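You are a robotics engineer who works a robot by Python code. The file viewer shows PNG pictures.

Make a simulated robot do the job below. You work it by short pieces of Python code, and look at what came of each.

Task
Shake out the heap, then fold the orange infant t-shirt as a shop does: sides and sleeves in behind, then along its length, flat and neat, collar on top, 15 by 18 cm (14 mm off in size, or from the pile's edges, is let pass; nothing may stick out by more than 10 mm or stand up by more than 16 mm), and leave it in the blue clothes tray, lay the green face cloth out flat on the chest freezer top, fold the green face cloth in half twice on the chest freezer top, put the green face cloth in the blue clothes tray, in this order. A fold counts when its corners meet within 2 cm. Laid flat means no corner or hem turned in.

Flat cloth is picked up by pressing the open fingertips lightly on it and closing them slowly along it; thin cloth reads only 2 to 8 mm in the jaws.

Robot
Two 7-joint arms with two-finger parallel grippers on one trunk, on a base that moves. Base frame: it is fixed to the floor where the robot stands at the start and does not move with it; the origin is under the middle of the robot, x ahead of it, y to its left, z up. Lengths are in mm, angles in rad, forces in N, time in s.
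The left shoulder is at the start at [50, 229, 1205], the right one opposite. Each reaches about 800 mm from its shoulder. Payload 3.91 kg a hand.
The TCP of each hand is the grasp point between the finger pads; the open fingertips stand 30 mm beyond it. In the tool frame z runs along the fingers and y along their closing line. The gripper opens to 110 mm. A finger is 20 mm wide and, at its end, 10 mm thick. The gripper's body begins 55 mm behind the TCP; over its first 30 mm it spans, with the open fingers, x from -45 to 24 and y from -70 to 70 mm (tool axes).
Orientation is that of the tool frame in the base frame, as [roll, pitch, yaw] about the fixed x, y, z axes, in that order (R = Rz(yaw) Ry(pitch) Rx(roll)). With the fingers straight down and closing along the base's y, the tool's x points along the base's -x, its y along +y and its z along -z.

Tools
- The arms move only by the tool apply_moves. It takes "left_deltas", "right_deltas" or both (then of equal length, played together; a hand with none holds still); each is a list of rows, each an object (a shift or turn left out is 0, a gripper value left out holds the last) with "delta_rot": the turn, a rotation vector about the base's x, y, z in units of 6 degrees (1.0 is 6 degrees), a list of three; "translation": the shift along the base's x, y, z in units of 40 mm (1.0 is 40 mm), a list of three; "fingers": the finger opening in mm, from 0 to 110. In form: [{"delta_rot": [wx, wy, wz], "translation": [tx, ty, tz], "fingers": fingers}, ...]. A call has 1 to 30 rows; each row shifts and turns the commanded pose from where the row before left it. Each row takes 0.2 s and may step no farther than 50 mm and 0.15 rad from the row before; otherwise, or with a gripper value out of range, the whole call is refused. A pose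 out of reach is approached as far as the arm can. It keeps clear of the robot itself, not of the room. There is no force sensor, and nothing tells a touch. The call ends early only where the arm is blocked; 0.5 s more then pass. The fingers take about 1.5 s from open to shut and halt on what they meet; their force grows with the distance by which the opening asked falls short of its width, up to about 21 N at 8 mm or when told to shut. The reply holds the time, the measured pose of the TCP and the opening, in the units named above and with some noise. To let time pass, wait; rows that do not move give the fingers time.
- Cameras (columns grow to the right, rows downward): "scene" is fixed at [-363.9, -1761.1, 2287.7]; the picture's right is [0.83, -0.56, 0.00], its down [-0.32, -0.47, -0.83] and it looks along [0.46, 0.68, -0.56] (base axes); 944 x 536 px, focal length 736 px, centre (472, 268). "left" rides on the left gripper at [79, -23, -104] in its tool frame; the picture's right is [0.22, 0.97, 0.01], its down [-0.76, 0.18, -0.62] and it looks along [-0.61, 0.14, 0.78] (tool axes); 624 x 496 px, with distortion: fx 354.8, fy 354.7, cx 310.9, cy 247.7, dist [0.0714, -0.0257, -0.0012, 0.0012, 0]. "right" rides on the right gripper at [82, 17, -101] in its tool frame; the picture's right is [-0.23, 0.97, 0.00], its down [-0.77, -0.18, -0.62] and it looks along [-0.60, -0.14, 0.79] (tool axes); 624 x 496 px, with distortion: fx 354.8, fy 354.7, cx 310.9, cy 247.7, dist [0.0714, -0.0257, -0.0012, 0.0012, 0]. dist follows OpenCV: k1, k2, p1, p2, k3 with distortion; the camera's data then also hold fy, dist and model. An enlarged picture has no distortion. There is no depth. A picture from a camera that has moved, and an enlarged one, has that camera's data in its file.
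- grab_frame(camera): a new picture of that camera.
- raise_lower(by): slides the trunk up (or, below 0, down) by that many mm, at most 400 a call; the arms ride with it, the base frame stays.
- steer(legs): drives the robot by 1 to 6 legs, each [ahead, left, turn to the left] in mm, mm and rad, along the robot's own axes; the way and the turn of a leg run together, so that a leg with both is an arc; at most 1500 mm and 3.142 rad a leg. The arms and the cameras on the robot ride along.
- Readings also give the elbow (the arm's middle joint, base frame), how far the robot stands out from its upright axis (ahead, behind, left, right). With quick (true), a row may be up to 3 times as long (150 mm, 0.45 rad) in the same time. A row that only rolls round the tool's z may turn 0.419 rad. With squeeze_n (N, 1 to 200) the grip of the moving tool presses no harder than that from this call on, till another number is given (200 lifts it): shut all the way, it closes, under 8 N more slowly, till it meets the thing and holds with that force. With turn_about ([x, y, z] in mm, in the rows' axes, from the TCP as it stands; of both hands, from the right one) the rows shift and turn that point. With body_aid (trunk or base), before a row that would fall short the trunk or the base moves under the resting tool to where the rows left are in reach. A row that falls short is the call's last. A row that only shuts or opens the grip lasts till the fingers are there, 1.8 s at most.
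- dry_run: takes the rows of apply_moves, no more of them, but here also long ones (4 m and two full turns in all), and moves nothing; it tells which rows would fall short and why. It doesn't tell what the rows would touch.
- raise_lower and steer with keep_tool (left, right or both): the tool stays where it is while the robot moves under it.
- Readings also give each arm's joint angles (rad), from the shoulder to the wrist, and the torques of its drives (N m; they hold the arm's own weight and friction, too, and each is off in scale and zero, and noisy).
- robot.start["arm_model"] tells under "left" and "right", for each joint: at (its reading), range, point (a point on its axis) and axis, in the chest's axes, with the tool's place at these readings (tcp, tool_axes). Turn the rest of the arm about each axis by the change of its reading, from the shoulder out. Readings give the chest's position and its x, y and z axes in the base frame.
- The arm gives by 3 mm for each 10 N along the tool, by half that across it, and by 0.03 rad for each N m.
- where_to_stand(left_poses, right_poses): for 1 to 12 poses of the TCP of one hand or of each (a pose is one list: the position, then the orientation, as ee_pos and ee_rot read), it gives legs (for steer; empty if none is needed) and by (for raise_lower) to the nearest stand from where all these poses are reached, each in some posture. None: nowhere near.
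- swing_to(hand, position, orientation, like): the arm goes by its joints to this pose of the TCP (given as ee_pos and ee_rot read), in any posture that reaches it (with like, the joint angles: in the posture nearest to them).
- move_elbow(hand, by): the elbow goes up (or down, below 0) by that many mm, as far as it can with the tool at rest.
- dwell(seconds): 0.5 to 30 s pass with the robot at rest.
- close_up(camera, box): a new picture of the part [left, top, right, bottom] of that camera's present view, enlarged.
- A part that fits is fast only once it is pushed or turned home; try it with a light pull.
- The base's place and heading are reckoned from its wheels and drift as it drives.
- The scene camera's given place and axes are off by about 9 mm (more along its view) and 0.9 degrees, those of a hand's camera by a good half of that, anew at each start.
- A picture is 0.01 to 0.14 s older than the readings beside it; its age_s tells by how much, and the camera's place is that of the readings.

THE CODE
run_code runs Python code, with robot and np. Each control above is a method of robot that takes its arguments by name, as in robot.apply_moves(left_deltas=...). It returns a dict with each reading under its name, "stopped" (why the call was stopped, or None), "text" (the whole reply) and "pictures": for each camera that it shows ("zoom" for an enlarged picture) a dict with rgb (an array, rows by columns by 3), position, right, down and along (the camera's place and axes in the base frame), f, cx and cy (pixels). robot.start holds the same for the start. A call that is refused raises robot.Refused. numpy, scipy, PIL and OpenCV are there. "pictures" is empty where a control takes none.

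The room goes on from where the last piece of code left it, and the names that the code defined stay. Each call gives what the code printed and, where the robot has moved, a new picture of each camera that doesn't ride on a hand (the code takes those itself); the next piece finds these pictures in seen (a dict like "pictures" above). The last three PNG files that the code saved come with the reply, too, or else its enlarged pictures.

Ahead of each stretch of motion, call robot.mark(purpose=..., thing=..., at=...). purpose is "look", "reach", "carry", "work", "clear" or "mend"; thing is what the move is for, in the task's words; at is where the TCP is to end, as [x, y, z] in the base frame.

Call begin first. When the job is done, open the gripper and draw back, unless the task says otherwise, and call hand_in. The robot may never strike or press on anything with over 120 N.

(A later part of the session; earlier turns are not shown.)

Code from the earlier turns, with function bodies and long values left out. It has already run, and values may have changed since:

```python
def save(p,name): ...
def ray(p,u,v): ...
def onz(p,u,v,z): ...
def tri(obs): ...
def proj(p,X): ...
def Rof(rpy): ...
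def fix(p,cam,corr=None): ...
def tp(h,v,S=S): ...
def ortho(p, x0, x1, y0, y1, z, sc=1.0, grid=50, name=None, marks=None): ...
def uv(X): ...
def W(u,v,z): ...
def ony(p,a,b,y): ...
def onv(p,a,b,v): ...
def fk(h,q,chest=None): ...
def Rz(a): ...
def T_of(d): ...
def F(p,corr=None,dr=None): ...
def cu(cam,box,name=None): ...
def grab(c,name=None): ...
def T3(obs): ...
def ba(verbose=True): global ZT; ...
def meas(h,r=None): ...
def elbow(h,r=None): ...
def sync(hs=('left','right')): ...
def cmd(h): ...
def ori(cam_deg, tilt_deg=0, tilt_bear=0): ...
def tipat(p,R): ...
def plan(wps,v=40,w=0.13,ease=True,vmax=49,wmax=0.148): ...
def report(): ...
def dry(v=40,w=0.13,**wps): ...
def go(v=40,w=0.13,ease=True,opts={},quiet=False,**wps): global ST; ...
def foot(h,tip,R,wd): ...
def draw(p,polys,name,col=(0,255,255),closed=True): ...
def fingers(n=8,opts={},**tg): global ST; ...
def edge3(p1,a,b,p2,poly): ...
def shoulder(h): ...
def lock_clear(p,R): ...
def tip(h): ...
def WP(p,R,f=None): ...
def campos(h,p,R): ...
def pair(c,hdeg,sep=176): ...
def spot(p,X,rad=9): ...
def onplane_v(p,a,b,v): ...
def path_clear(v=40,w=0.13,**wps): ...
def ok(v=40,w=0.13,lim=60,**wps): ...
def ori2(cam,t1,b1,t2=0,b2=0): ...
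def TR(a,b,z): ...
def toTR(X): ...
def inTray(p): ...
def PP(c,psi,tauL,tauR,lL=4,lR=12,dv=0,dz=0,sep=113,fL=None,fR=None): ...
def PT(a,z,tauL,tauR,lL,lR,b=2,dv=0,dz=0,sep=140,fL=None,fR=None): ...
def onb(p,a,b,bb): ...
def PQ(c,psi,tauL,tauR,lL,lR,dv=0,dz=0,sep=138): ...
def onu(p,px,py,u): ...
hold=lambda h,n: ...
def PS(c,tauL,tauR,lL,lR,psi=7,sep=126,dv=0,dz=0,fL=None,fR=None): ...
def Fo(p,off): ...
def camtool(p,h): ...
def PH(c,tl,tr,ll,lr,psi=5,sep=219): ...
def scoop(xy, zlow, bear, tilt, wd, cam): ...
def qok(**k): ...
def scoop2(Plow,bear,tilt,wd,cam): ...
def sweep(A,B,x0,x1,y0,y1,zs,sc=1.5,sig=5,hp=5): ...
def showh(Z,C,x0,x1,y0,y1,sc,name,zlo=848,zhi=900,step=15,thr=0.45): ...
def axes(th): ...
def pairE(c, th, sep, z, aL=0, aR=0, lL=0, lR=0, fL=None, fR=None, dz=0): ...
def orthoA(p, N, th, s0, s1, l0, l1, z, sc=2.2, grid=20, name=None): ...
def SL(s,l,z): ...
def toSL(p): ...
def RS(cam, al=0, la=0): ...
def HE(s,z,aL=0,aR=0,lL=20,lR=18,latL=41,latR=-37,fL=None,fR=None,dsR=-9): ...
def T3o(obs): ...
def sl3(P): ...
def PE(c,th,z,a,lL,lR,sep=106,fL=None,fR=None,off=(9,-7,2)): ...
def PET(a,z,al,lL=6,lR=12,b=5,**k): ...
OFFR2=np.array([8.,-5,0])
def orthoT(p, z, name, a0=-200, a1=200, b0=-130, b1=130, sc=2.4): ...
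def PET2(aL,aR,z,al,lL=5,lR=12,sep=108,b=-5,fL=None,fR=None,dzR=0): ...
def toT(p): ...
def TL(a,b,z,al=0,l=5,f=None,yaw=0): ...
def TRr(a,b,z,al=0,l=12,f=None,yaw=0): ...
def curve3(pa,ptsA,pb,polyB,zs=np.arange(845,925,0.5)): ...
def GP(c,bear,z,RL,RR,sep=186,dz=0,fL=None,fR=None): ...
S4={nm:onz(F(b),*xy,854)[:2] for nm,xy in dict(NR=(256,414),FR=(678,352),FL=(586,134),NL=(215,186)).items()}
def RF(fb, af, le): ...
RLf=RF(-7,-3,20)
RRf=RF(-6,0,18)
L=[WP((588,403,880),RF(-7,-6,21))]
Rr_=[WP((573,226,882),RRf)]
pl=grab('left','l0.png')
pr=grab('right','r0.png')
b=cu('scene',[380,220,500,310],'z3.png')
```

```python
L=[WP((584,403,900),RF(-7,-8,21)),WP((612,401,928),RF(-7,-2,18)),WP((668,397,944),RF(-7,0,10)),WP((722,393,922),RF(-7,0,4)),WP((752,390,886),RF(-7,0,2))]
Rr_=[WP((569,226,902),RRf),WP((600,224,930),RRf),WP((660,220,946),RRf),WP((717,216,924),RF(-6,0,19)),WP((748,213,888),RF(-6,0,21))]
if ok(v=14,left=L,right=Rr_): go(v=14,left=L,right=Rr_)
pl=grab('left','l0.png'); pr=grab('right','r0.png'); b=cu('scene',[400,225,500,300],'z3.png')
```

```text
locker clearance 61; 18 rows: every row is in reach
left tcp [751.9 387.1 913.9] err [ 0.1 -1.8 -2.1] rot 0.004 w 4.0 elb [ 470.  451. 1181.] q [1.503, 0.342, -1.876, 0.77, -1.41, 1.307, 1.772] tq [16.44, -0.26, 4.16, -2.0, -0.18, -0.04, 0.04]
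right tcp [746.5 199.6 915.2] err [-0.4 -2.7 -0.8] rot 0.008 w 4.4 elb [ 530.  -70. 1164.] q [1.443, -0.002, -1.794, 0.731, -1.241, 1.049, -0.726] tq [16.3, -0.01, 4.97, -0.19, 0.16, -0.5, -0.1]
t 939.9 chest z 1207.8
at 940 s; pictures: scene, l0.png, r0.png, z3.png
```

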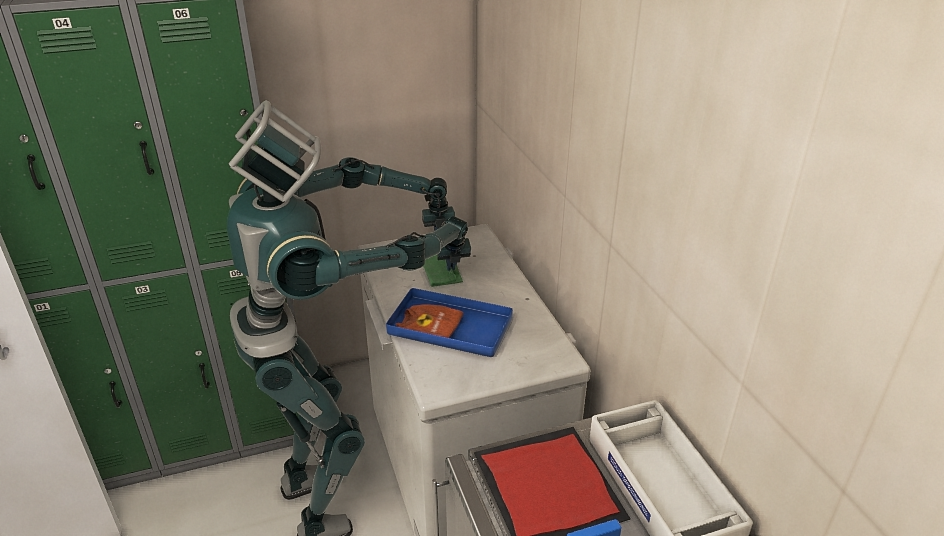

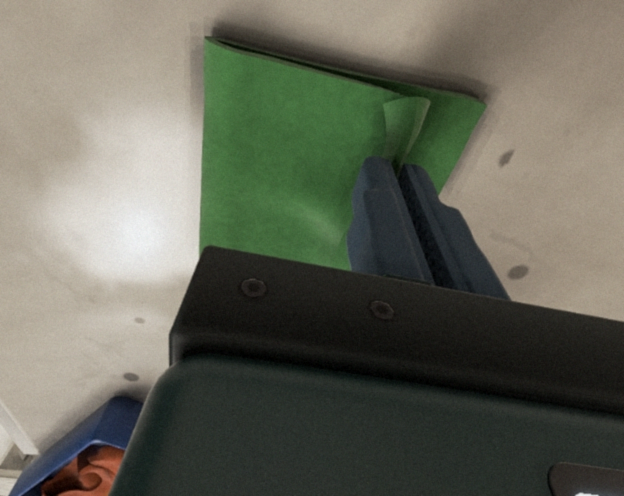

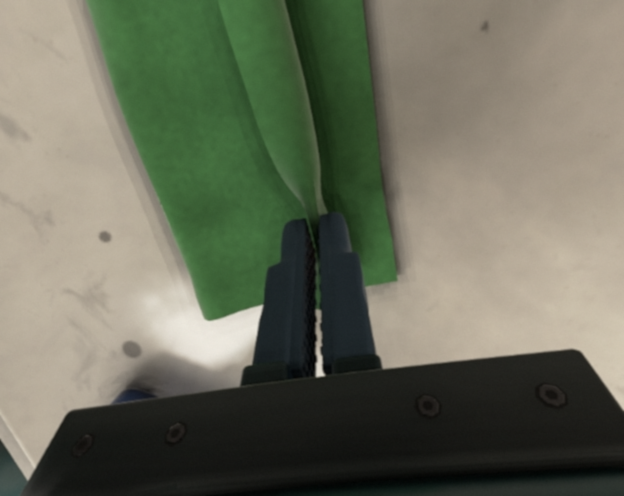

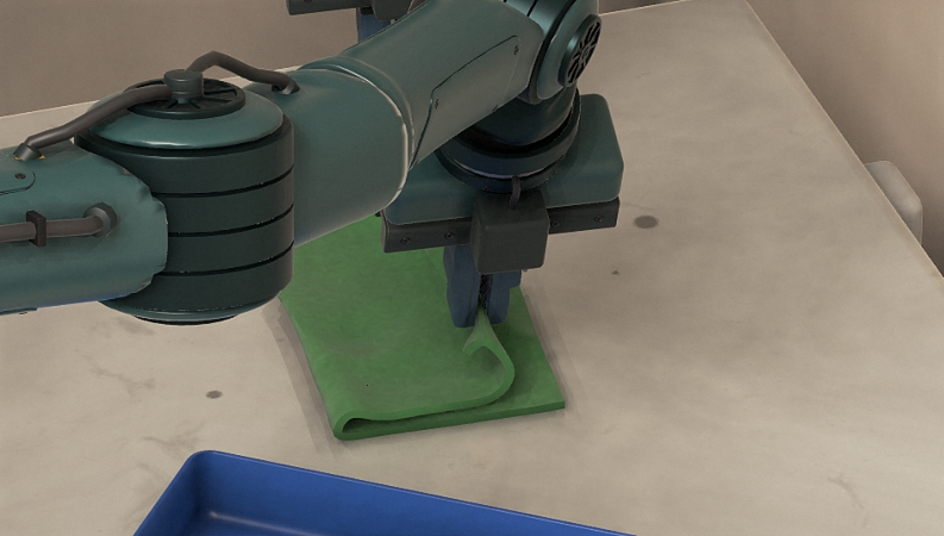

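```python
b2=cu('scene',[425,265,470,292],'z3.png')
print(onz(F(b),565,404,855),onz(F(b),338,436,853))
print('left: FL',onz(F(pl),485,102,855),'foldL',onz(F(pl),205,38,857),' right: FR',onz(F(pr),397,279,857),'foldR',onz(F(pr),205,319,860))
ortho(F(pl),620,840,300,460,856,3.2,name='o1.png')
```

```text
[770.07180986 173.56074765 855.        ] [660.67985179 185.73143544 853.        ]
left: FL [791.54909616 415.13271376 855.        ] foldL [674.9911784  426.66710102 857.        ]  right: FR [777.06251008 168.20051988 857.        ] foldR [667.44722693 174.90520463 860.        ]
at 940 s; pictures: z3.png, o1.png
```

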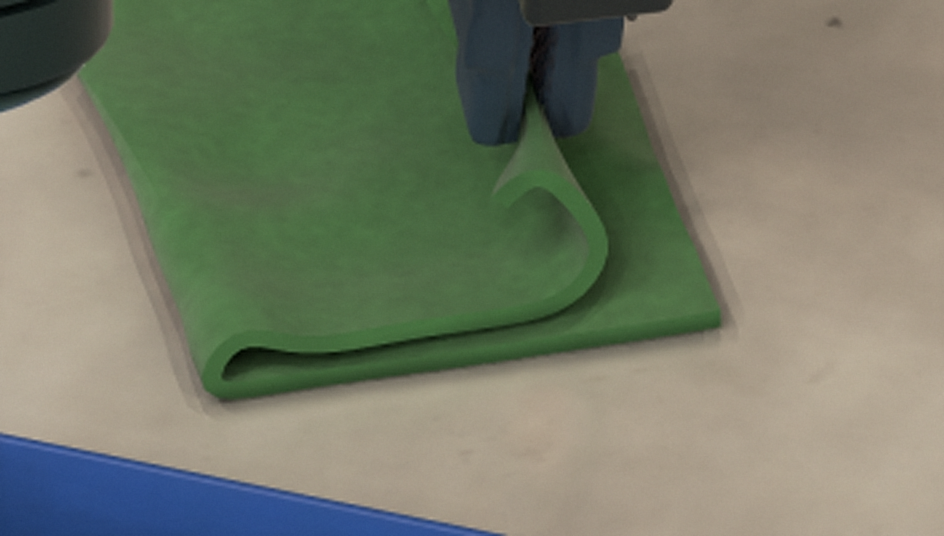

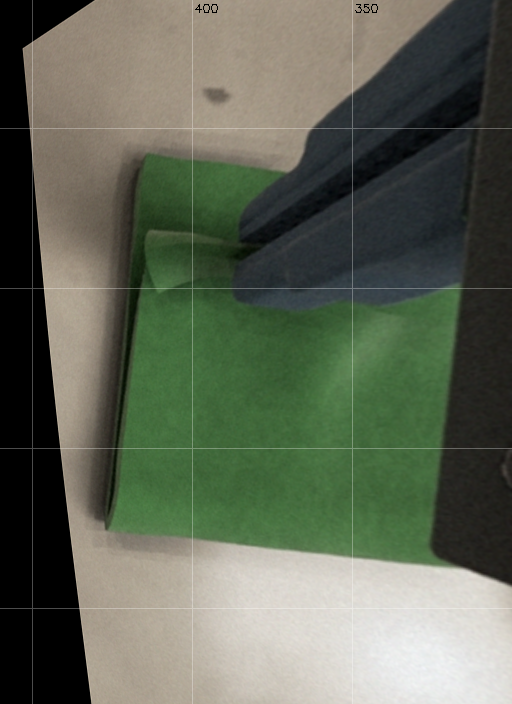

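```python
L=[WP((744,391,888),RF(-7,0,2)),WP((744,391,880),RF(-7,0,2))]
Rr_=[WP((733,214,892),RF(-6,0,19)),WP((733,214,882),RF(-6,0,18))]
go(v=6,left=L,right=Rr_)
pl=grab('left','l0.png'); pr=grab('right','r0.png'); b2=cu('scene',[425,265,470,292],'z3.png')
print('left: FL',onz(F(pl),485,102,855))
```

```text
left tcp [744.  388.6 908.4] err [ 0.1 -1.3 -1.6] rot 0.004 w 4.0 elb [ 466.  461. 1181.] q [1.503, 0.377, -1.883, 0.834, -1.422, 1.288, 1.803] tq [16.82, -0.04, 4.36, -1.31, -0.23, -0.03, 0.15]
right tcp [731.  201.9 910.3] err [-1.  -2.9 -0.2] rot 0.007 w 4.4 elb [ 530.  -73. 1168.] q [1.459, 0.007, -1.831, 0.812, -1.274, 1.047, -0.639] tq [16.11, -0.51, 5.1, -0.58, 0.14, -0.42, -0.11]
t 941.4 chest z 1207.7
left: FL [780.64908661 418.49644858 855.        ]
at 941 s; pictures: scene, l0.png, r0.png, z3.png
```

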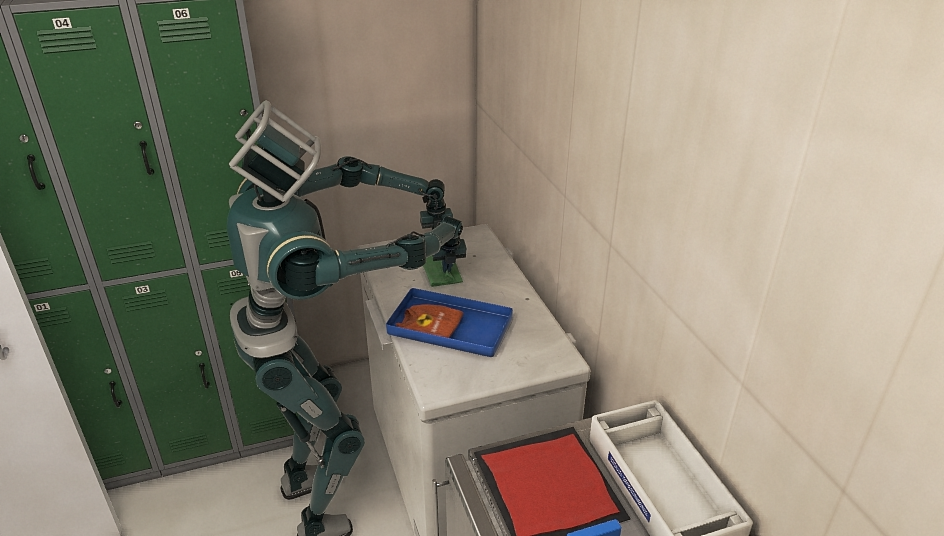

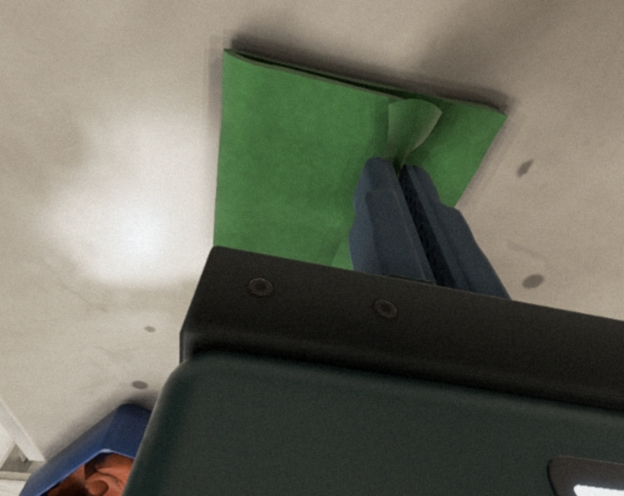

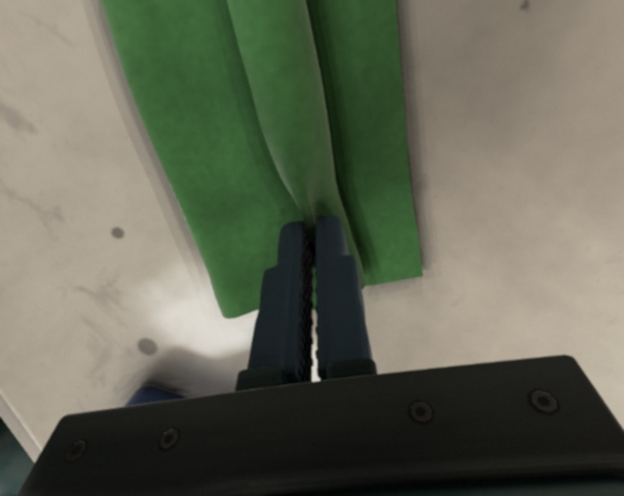

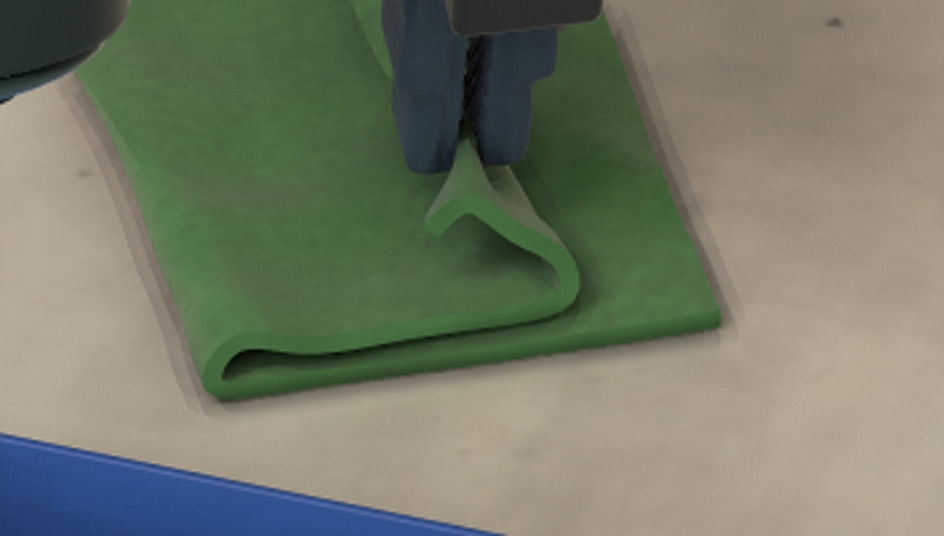

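```python
L=[WP((722,393,915),RF(-7,0,4)),WP((678,397,946),RF(-7,0,9)),WP((718,393,921),RF(-7,0,4)),WP((752,390,883),RF(-7,0,2))]
Rr_=[WP((705,216,917),RF(-6,0,18)),WP((660,220,948),RF(-6,0,18)),WP((704,216,923),RF(-6,0,18)),WP((740,213,885),RF(-6,0,19))]
robot.mark(purpose='mend',thing='green face cloth',at=W(*Rr_[-1][0]).tolist())
if ok(v=14,left=L,right=Rr_): go(v=14,left=L,right=Rr_)
pl=grab('left','l0.png'); pr=grab('right','r0.png'); b2=cu('scene',[425,265,470,292],'z3.png')
```

```text
locker clearance 69; 16 rows: every row is in reach
left tcp [752.3 387.1 911.2] err [ 0.5 -1.8 -1.8] rot 0.004 w 4.0 elb [ 471.  450. 1181.] q [1.508, 0.337, -1.901, 0.764, -1.393, 1.297, 1.77] tq [17.23, 0.56, 4.07, -1.25, -0.22, -0.03, 0.15]
right tcp [737.6 200.4 913.6] err [-1.4 -2.8  0.2] rot 0.006 w 4.4 elb [ 531.  -71. 1168.] q [1.463, 0.005, -1.831, 0.784, -1.243, 1.045, -0.674] tq [16.4, 0.04, 5.0, -0.79, 0.15, -0.46, -0.11]
t 945.1 chest z 1206.3
at 945 s; pictures: scene, l0.png, r0.png, z3.png
```

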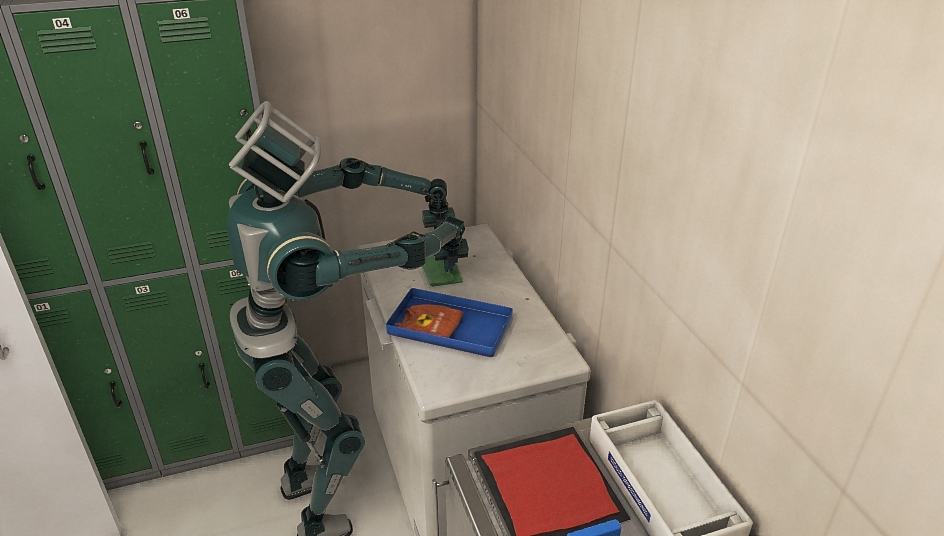

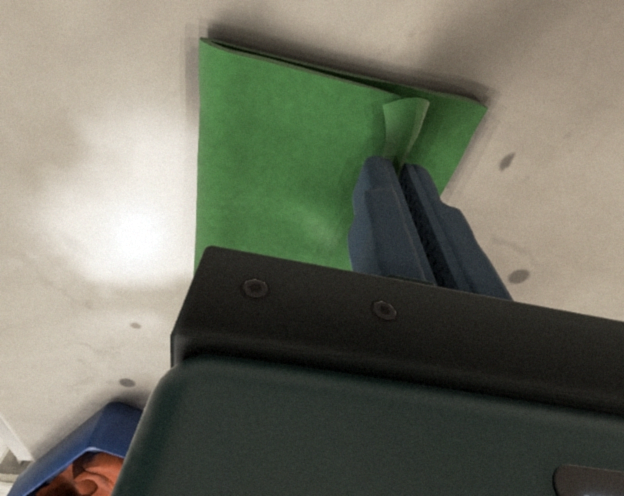

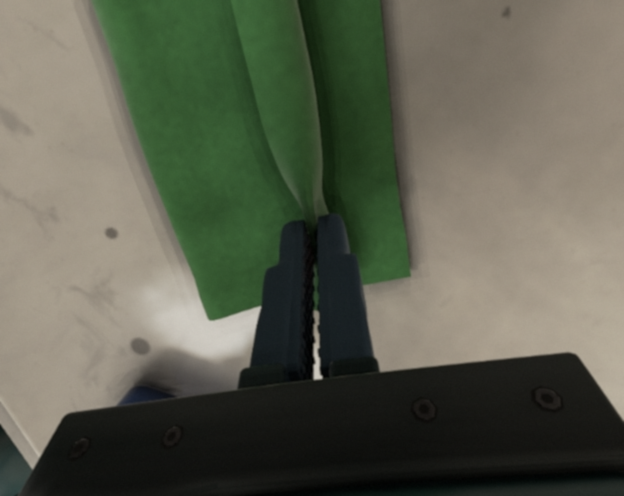

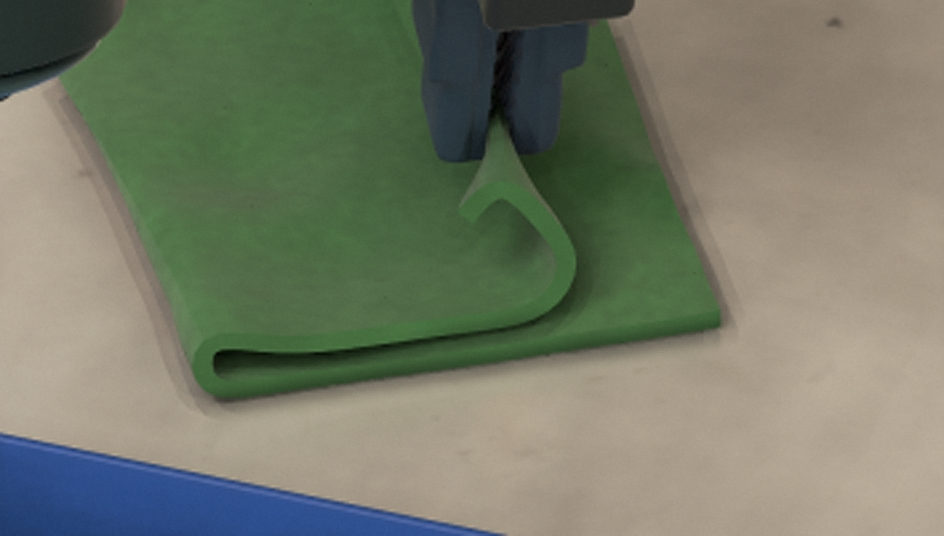

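```python
L=[WP((768,388,881),RF(-7,2,2),34),WP((790,386,878),RF(-7,8,2),34),WP((790,386,905),RF(-7,8,2),34),WP((745,400,950),RF(-20,4,2),36)]
Rr_=[WP((756,211,883),RF(-6,2,19),34),WP((778,209,880),RF(-6,9,20),34),WP((778,209,905),RF(-6,9,20),34),WP((715,170,960),RF(-6,2,14),36)]
if ok(v=[4,8,12,22],left=L,right=Rr_):
    robot.mark(purpose='clear',thing='green face cloth',at=W(*L[-1][0]).tolist())
    go(v=[4,8,12,22],left=L,right=Rr_)
pl=grab('left','l0.png'); pr=grab('right','r0.png'); b=cu('scene',[400,225,500,300],'z3.png')
```

```text
locker clearance 80; 14 rows: every row is in reach
left tcp [743. 398. 978.] err [ 0.4 -1.7 -1.9] rot 0.006 w 35.9 elb [ 450.  495. 1221.] q [1.646, 0.496, -1.873, 1.028, -1.419, 1.314, 1.642] tq [16.45, -0.72, 5.39, -1.61, -0.07, 0.04, 0.04]
right tcp [712.1 159.6 988.8] err [-1.1 -3.3 -0.3] rot 0.006 w 35.2 elb [ 536. -130. 1232.] q [1.672, 0.195, -1.864, 1.176, -1.293, 1.121, -0.445] tq [15.16, 0.11, 6.68, -1.49, 0.18, -0.31, -0.17]
t 948.6 chest z 1206.3
at 949 s; pictures: scene, l0.png, r0.png, z3.png
```

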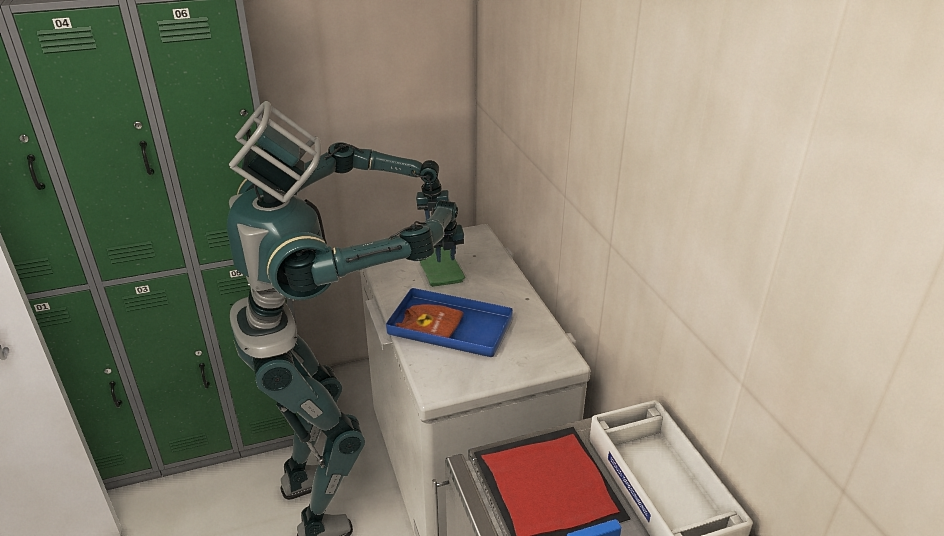

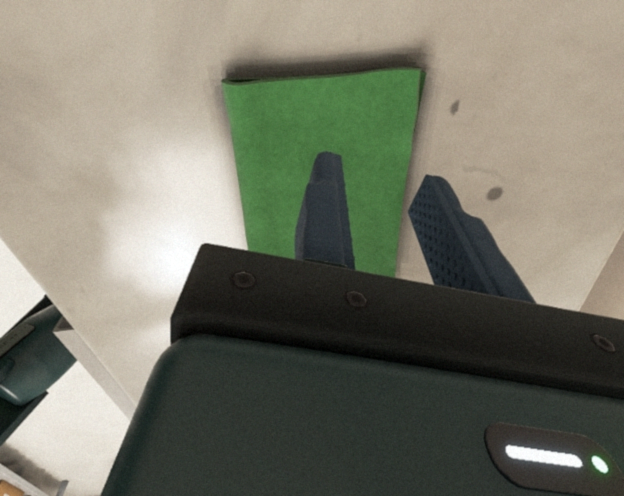

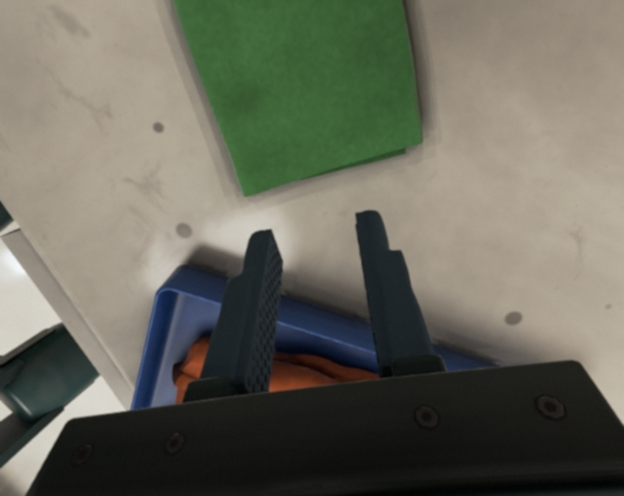

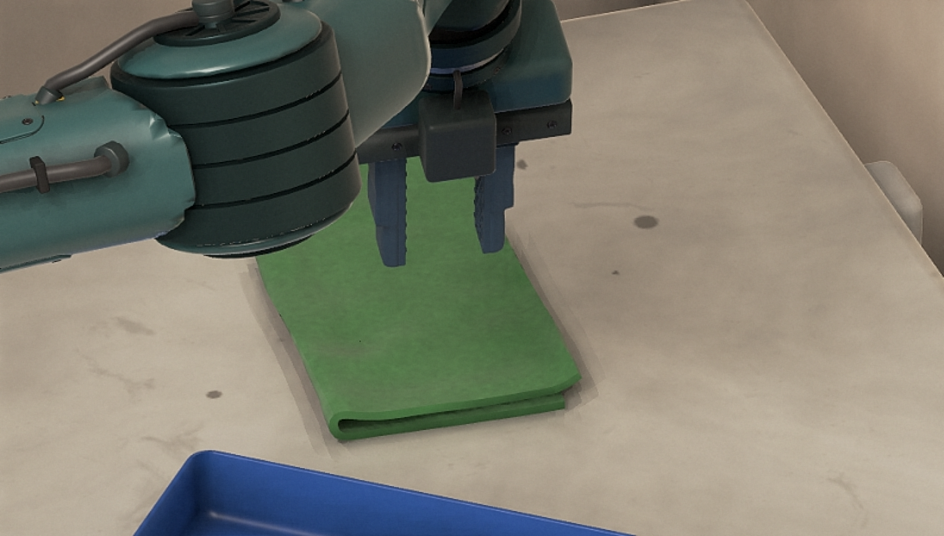

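```python
import inspect
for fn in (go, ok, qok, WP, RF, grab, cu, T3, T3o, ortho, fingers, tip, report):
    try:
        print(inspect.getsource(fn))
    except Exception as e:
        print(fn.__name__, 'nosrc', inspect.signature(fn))
report()
pl=grab('left','pl'); pr=grab('right','pr'); b=cu('scene',[400,225,500,300],'b')
```

```text
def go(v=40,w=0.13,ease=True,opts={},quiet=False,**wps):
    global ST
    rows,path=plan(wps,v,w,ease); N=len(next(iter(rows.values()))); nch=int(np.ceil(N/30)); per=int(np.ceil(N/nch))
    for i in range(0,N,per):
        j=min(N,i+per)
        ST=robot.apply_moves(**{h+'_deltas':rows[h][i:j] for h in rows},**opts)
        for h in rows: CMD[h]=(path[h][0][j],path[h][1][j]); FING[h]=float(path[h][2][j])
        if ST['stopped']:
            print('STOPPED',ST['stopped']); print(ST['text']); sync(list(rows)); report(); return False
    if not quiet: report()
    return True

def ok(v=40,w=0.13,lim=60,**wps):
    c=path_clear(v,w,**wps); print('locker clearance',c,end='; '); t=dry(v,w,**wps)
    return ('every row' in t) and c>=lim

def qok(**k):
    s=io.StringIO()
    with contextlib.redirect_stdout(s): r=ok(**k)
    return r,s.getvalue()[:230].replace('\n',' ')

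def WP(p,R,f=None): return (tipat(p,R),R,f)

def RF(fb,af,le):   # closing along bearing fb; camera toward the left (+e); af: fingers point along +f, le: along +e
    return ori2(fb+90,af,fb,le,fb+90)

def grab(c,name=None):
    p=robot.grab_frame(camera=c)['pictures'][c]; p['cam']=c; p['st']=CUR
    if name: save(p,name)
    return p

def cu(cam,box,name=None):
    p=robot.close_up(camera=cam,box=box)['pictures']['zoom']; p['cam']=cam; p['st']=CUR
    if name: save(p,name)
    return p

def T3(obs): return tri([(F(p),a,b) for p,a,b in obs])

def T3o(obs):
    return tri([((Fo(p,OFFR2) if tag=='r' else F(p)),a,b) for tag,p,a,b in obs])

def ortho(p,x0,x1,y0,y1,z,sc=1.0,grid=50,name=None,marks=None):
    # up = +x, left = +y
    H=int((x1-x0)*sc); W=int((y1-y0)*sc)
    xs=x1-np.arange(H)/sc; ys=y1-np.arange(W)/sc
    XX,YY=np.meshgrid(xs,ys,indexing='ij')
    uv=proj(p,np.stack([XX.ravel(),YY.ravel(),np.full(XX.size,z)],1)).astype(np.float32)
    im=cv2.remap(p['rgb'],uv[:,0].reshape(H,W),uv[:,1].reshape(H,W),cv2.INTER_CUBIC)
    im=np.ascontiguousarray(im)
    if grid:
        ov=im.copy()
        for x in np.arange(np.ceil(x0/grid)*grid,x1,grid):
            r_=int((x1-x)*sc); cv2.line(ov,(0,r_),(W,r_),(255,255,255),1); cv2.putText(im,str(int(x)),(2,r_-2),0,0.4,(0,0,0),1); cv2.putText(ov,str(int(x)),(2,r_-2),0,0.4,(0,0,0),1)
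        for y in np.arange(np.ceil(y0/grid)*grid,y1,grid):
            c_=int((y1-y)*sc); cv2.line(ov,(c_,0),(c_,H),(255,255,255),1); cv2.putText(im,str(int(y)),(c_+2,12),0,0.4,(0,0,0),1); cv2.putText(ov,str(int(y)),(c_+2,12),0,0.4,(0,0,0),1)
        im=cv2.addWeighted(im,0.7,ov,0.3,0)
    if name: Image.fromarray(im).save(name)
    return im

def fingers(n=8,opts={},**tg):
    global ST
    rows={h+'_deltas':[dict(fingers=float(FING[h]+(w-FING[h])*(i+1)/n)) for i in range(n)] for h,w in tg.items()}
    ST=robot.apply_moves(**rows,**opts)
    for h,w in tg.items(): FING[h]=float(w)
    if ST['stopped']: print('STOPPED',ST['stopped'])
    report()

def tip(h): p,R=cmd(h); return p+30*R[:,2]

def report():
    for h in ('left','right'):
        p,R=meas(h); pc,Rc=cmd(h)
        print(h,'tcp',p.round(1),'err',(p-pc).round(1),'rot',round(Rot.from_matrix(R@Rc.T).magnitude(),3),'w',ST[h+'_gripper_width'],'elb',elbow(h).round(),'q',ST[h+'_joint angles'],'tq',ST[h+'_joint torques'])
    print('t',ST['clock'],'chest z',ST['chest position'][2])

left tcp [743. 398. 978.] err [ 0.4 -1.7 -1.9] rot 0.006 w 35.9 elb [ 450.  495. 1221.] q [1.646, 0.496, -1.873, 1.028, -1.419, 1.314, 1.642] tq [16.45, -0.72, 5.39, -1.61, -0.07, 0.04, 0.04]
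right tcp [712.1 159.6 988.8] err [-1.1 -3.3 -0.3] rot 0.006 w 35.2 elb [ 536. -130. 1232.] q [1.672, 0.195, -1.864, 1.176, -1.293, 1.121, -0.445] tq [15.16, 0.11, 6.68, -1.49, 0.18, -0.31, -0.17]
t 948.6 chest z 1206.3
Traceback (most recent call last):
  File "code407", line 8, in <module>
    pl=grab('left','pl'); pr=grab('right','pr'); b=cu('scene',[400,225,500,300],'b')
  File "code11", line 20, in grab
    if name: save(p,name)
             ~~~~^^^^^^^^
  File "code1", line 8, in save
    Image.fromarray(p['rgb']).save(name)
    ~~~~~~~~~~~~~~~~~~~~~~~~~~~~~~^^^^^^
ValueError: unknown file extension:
at 949 s; pictures: none, as the robot has not moved
```

```python
pl=grab('left','pl.png'); pr=grab('right','pr.png'); b=cu('scene',[400,225,500,300],'b.png')
```

```text
at 949 s; pictures: pl.png, pr.png, b.png
```

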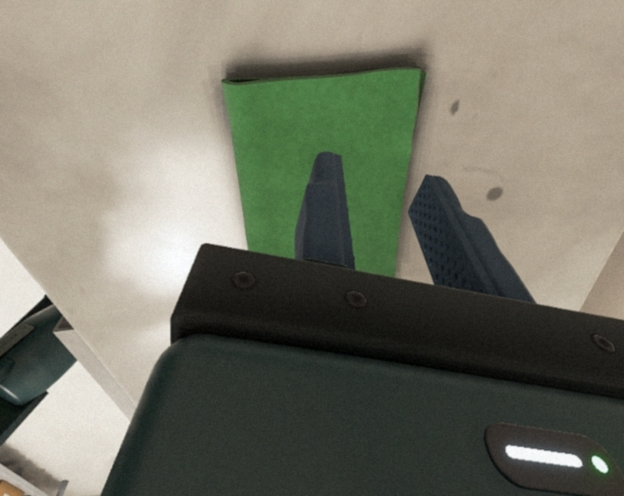

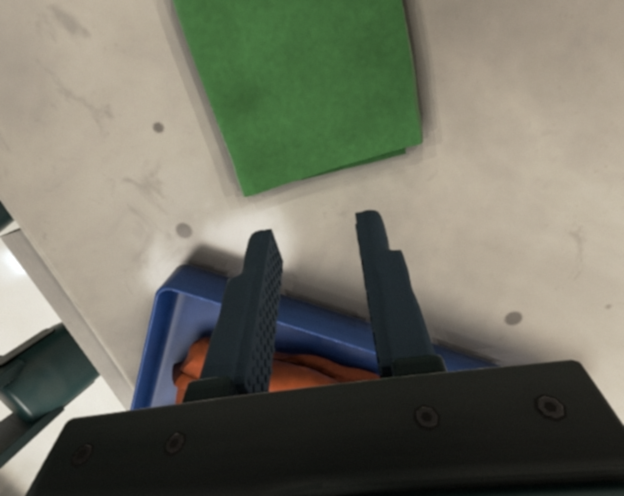

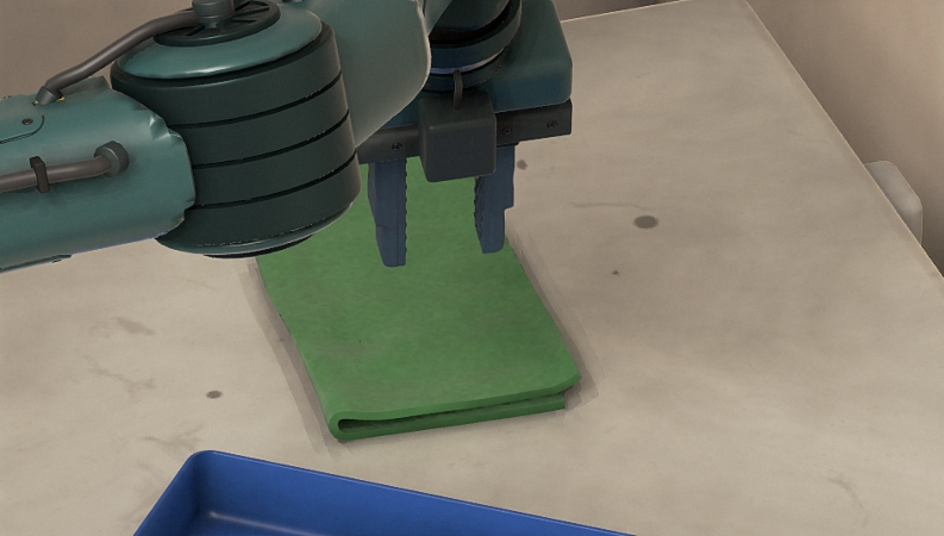

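```python
zl=cu('left',[210,40,440,130],'zl.png'); zr=cu('right',[220,100,450,220],'zr.png'); zb=cu('scene',[425,255,470,292],'zb.png')
print(zl['rgb'].shape,zr['rgb'].shape,zb['rgb'].shape)
print(OFFR2)
```

```text
(497, 624, 3) (497, 624, 3) (536, 944, 3)
[ 8. -5.  0.]
at 949 s; pictures: zl.png, zr.png, zb.png
```

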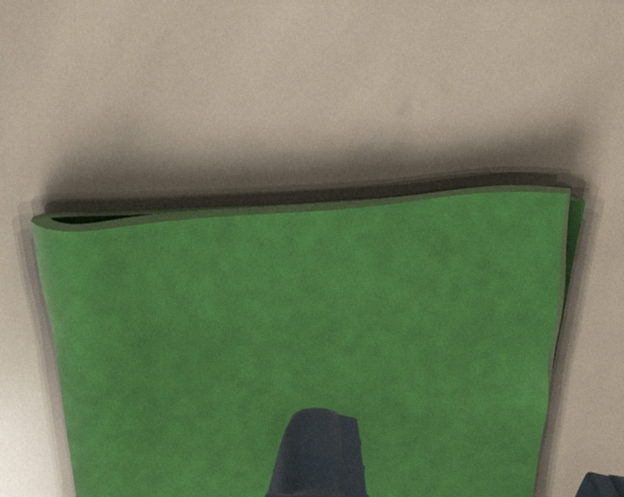

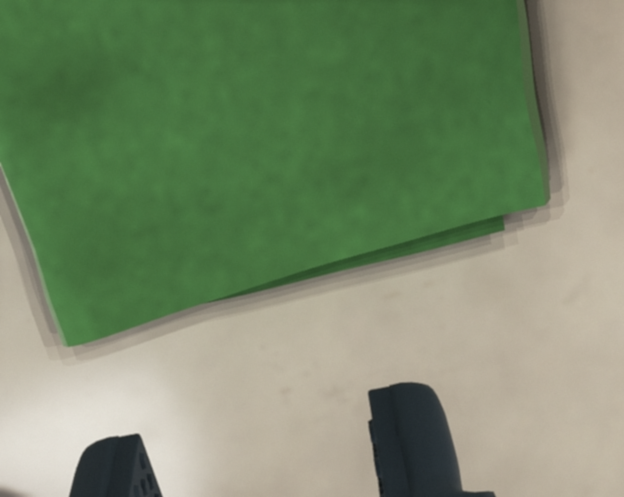

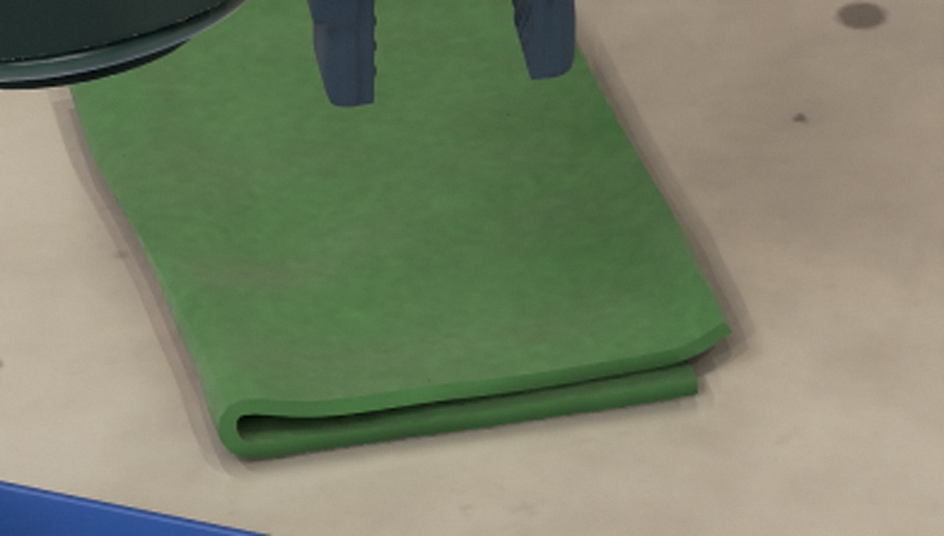

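```python
for z in (853,858,862):
    print(z,'L top corner',onz(F(zl),570,189,z).round(1),'L bot',onz(F(zl),586,199,z).round(1),'L fold',onz(F(zl),33,220,z).round(1))
    print(z,'R top corner',onz(F(zr),549,204,z).round(1),'R bot',onz(F(zr),504,229,z).round(1),'R fold',onz(F(zr),66,345,z).round(1))
    print(z,'S top corner',onz(F(zb),727,324,z).round(1),'S bot',onz(F(zb),697,376,z).round(1),'S fold',onz(F(zb),220,425,z).round(1))
print(T3o([('r',zr,549,204),('s',zb,727,324)]))
print(T3o([('r',zr,504,229),('s',zb,697,376)]))
print(T3o([('r',zr,66,345),('s',zb,220,425)]))
oi=ortho(F(pl),600,860,150,480,858,2.0,name='ol.png')
oi=ortho(F(pr),600,860,100,430,858,2.0,name='or.png')
oi=ortho(F(b),600,860,100,480,858,2.0,name='ob.png')
```

```text
853 L top corner [790.9 418.3 853. ] L bot [794.6 415.7 853. ] L fold [672.8 427.4 853. ]
853 R top corner [789.  170.3 853. ] R bot [777.1 167.9 853. ] R fold [660.5 175.3 853. ]
853 S top corner [785.7 197.9 853. ] S bot [772.1 179.6 853. ] S fold [659.8 196.5 853. ]
858 L top corner [789.3 419.5 858. ] L bot [793. 417. 858.] L fold [673.8 428.5 858. ]
858 R top corner [787.9 171.3 858. ] R bot [776.2 169.  858. ] R fold [661.9 176.2 858. ]
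858 S top corner [783.4 191.  858. ] S bot [769.9 172.7 858. ] S fold [657.9 189.5 858. ]
862 L top corner [788.  420.5 862. ] L bot [791.6 418.  862. ] L fold [674.6 429.3 862. ]
862 R top corner [787.  172.2 862. ] R bot [775.6 169.8 862. ] R fold [663.1 177.  862. ]
862 S top corner [781.6 185.4 862. ] S bot [768.1 167.2 862. ] S fold [656.4 184.  862. ]
(array([778.5, 178.1, 867.2]), [0.6, 0.6])
(array([769.3, 173.6, 857.2]), [0.9, 0.9])
(array([655.7, 182.1, 863.4]), [0.2, 0.2])
at 949 s; pictures: ol.png, or.png, ob.png
```

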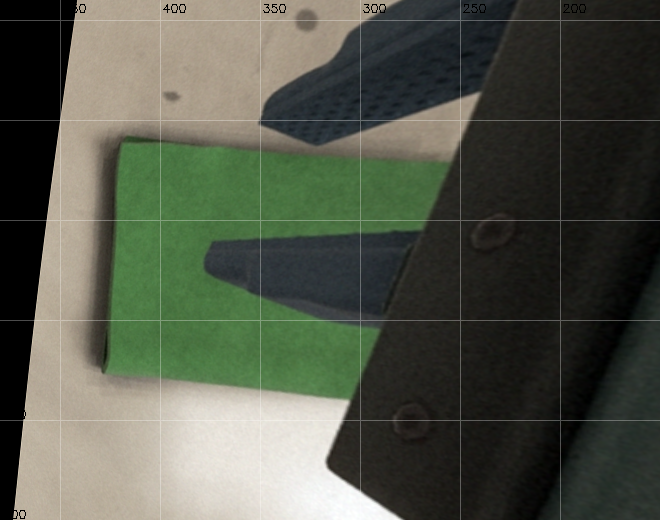

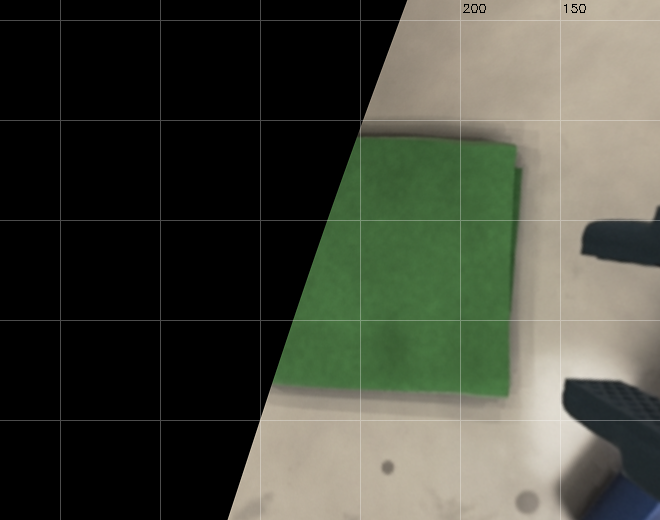

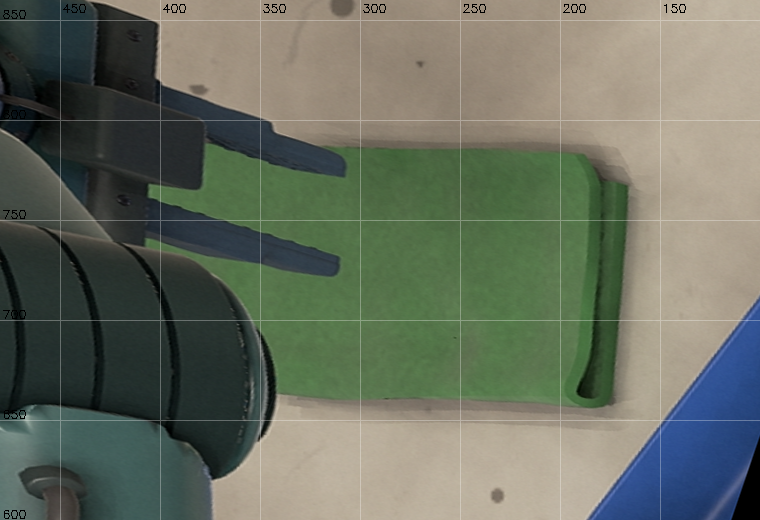

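```python
FB2=-95.0
f2=np.array([np.cos(np.radians(FB2)),np.sin(np.radians(FB2)),0]); e2=np.array([-f2[1],f2[0],0]); zu=np.array([0,0,1.])
EM=np.array([736,423.3,0.])
def PIN(pin,af,w,fb=FB2,le=0):
    R=RF(fb,af,le); f=np.array([np.cos(np.radians(fb)),np.sin(np.radians(fb)),0]); c=R[:,1]*np.sign(R[:,1]@f)
    return WP(np.array(pin,float)-c*w/2,R,w)
pin0=EM+32*f2+zu*855
Lw=[PIN(pin0+zu*60,6.5,40,fb=FB2+15),PIN(pin0+zu*22,6.5,40)]
Rw_=[WP((765,70,975),RF(-50,0,8),40),WP((800,-15,975),RF(-95,-8,6),44)]
print(qok(left=Lw,right=Rw_))
arc=[PIN(pin0,6.5,40),PIN(pin0,15,12),PIN(pin0+95*f2+zu*85,0,8),PIN(pin0+185*f2+zu*25,-25,8,le=8)]
print(qok(left=Lw+arc,right=Rw_+[(None,None,None)]*4))
```

```text
(True, 'locker clearance 75; 16 rows: every row is in reach ')
(True, 'locker clearance 75; 25 rows: every row is in reach ')
at 949 s; pictures: scene
```

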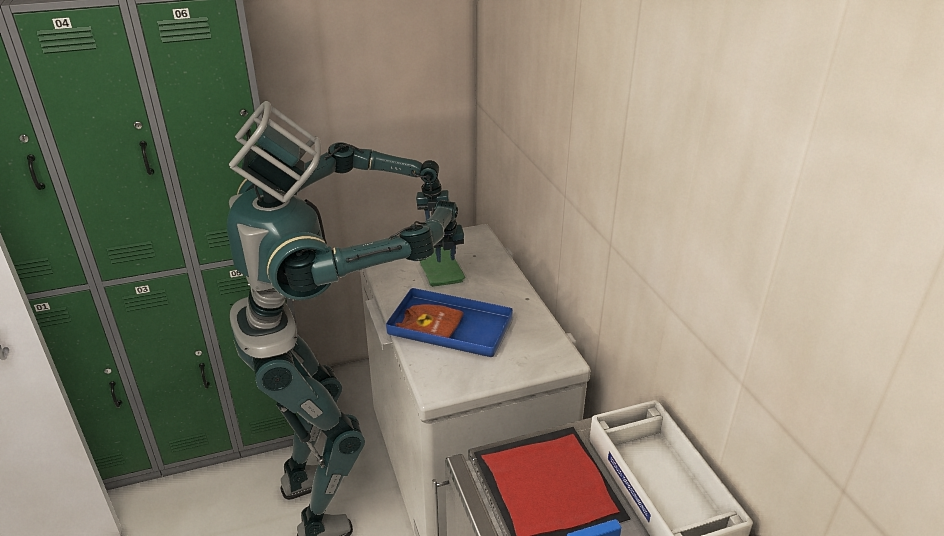

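```python
robot.mark(purpose='reach',thing='green face cloth',at=W(*PIN(pin0,6.5,40)[0]).tolist())
go(left=Lw,right=Rw_)
pl=grab('left','pl.png'); pr=grab('right','pr.png'); b=cu('scene',[400,225,500,300],'b.png')
```

```text
left tcp [735.5 413.2 902.4] err [ 0.2 -1.4 -2.1] rot 0.004 w 39.8 elb [ 451.  488. 1167.] q [1.44, 0.476, -1.758, 0.826, -1.372, 1.29, 0.138] tq [17.13, 0.81, 4.74, -0.5, -0.04, -0.07, 0.18]
right tcp [ 795.5  -22.2 1005. ] err [-1.  -3.4  0.5] rot 0.007 w 46.2 elb [ 522. -201. 1254.] q [1.763, 0.422, -2.04, 1.023, -1.164, 1.164, 0.688] tq [15.8, 0.0, 5.91, -2.29, 0.12, -0.26, -0.16]
t 952.3 chest z 1207.4
at 952 s; pictures: scene, pl.png, pr.png, b.png
```

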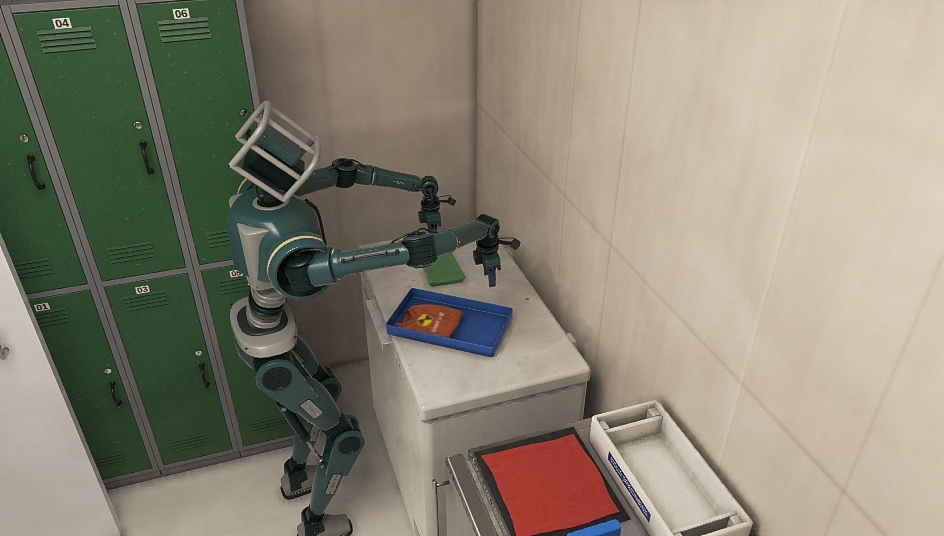

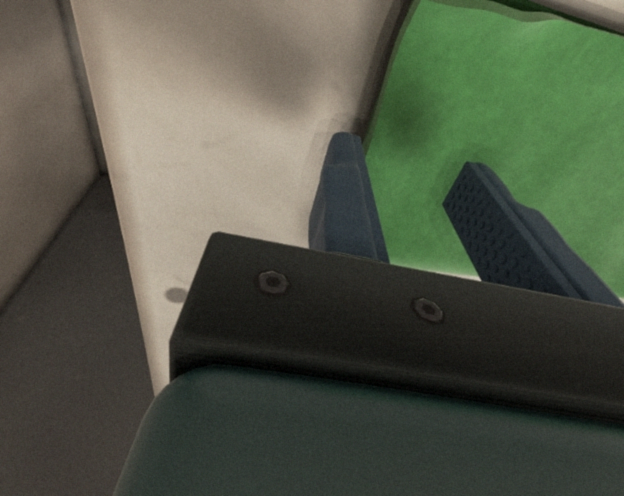

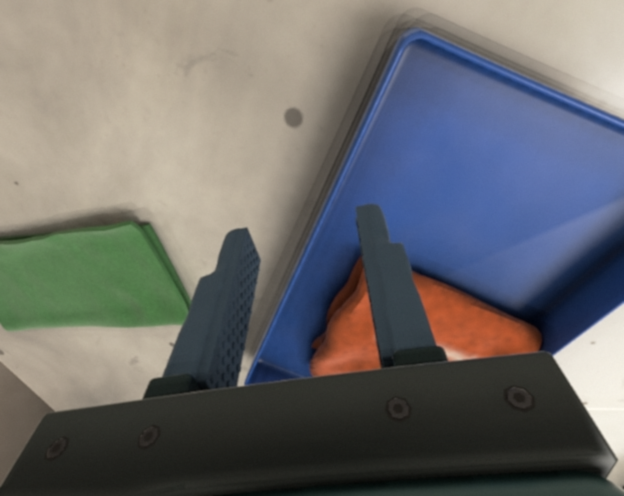

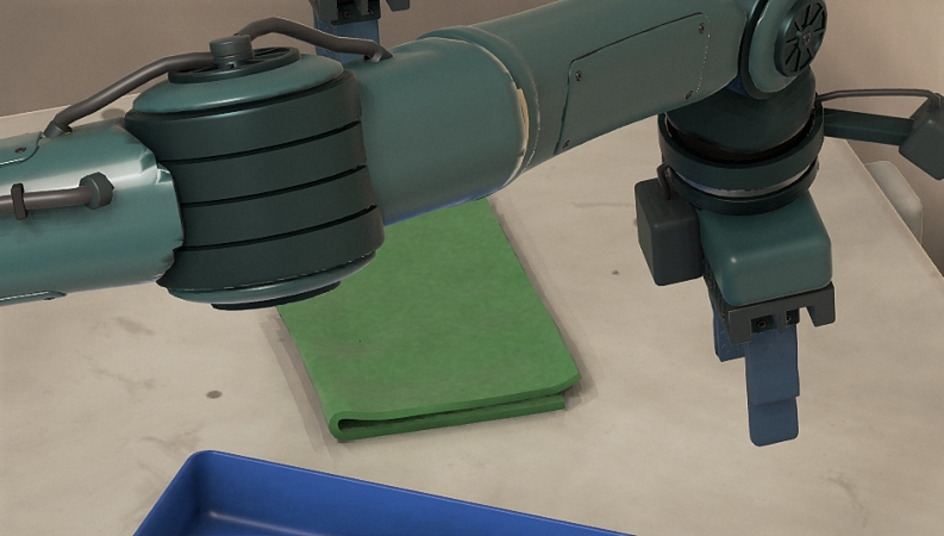

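```python
for px in [(413,2),(392,55),(366,140)]:
    p=onz(F(pl),*px,864); print(p.round(1),'along',((p-EM)@f2).round(1),'across',((p-EM)@e2).round(1))
for px in [(408,0),(385,55),(360,130)]:
    p=onz(F(pl),*px,853); print(p.round(1),'along',((p-EM)@f2).round(1))
z1=cu('left',[320,0,480,170],'z1.png')
print(tip('left'))
```

```text
[785.3 421.4 864. ] along -2.4 across 49.3
[771.3 423.5 864. ] along -3.3 across 35.1
[742.9 424.8 864. ] along -2.1 across 6.7
[784.9 419.4 853. ] along -0.4
[769.  422.3 853. ] along -1.9
[742.2 424.8 853. ] along -2.0
[734.94292609 411.21758996 874.73593572]
at 952 s; pictures: z1.png
```

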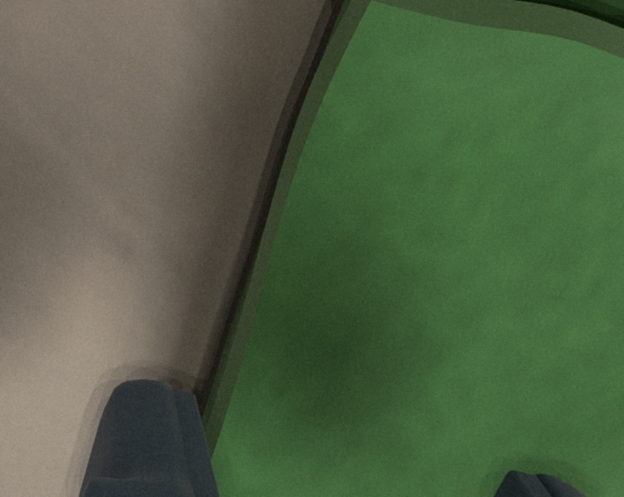

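```python
pin0=EM+30*f2+zu*855.5
go(left=[PIN(pin0,6.5,40)],v=12)
pl=grab('left','pl.png'); z1=cu('left',[280,20,540,230],'z1.png')
```

```text
left tcp [735.6 414.2 880.9] err [ 0.2 -2.4 -2.1] rot 0.004 w 39.8 elb [ 452.  482. 1155.] q [1.4, 0.452, -1.756, 0.773, -1.374, 1.26, 0.108] tq [16.37, 1.17, 4.44, -0.45, 0.01, -0.06, 0.14]
right tcp [ 795.5  -21.7 1004.1] err [-1.  -2.9 -0.4] rot 0.007 w 43.1 elb [ 522. -201. 1253.] q [1.761, 0.421, -2.04, 1.021, -1.166, 1.162, 0.689] tq [16.63, 0.39, 5.69, -2.06, 0.04, -0.33, -0.13]
t 953.2 chest z 1207.4
at 953 s; pictures: scene, pl.png, z1.png
```

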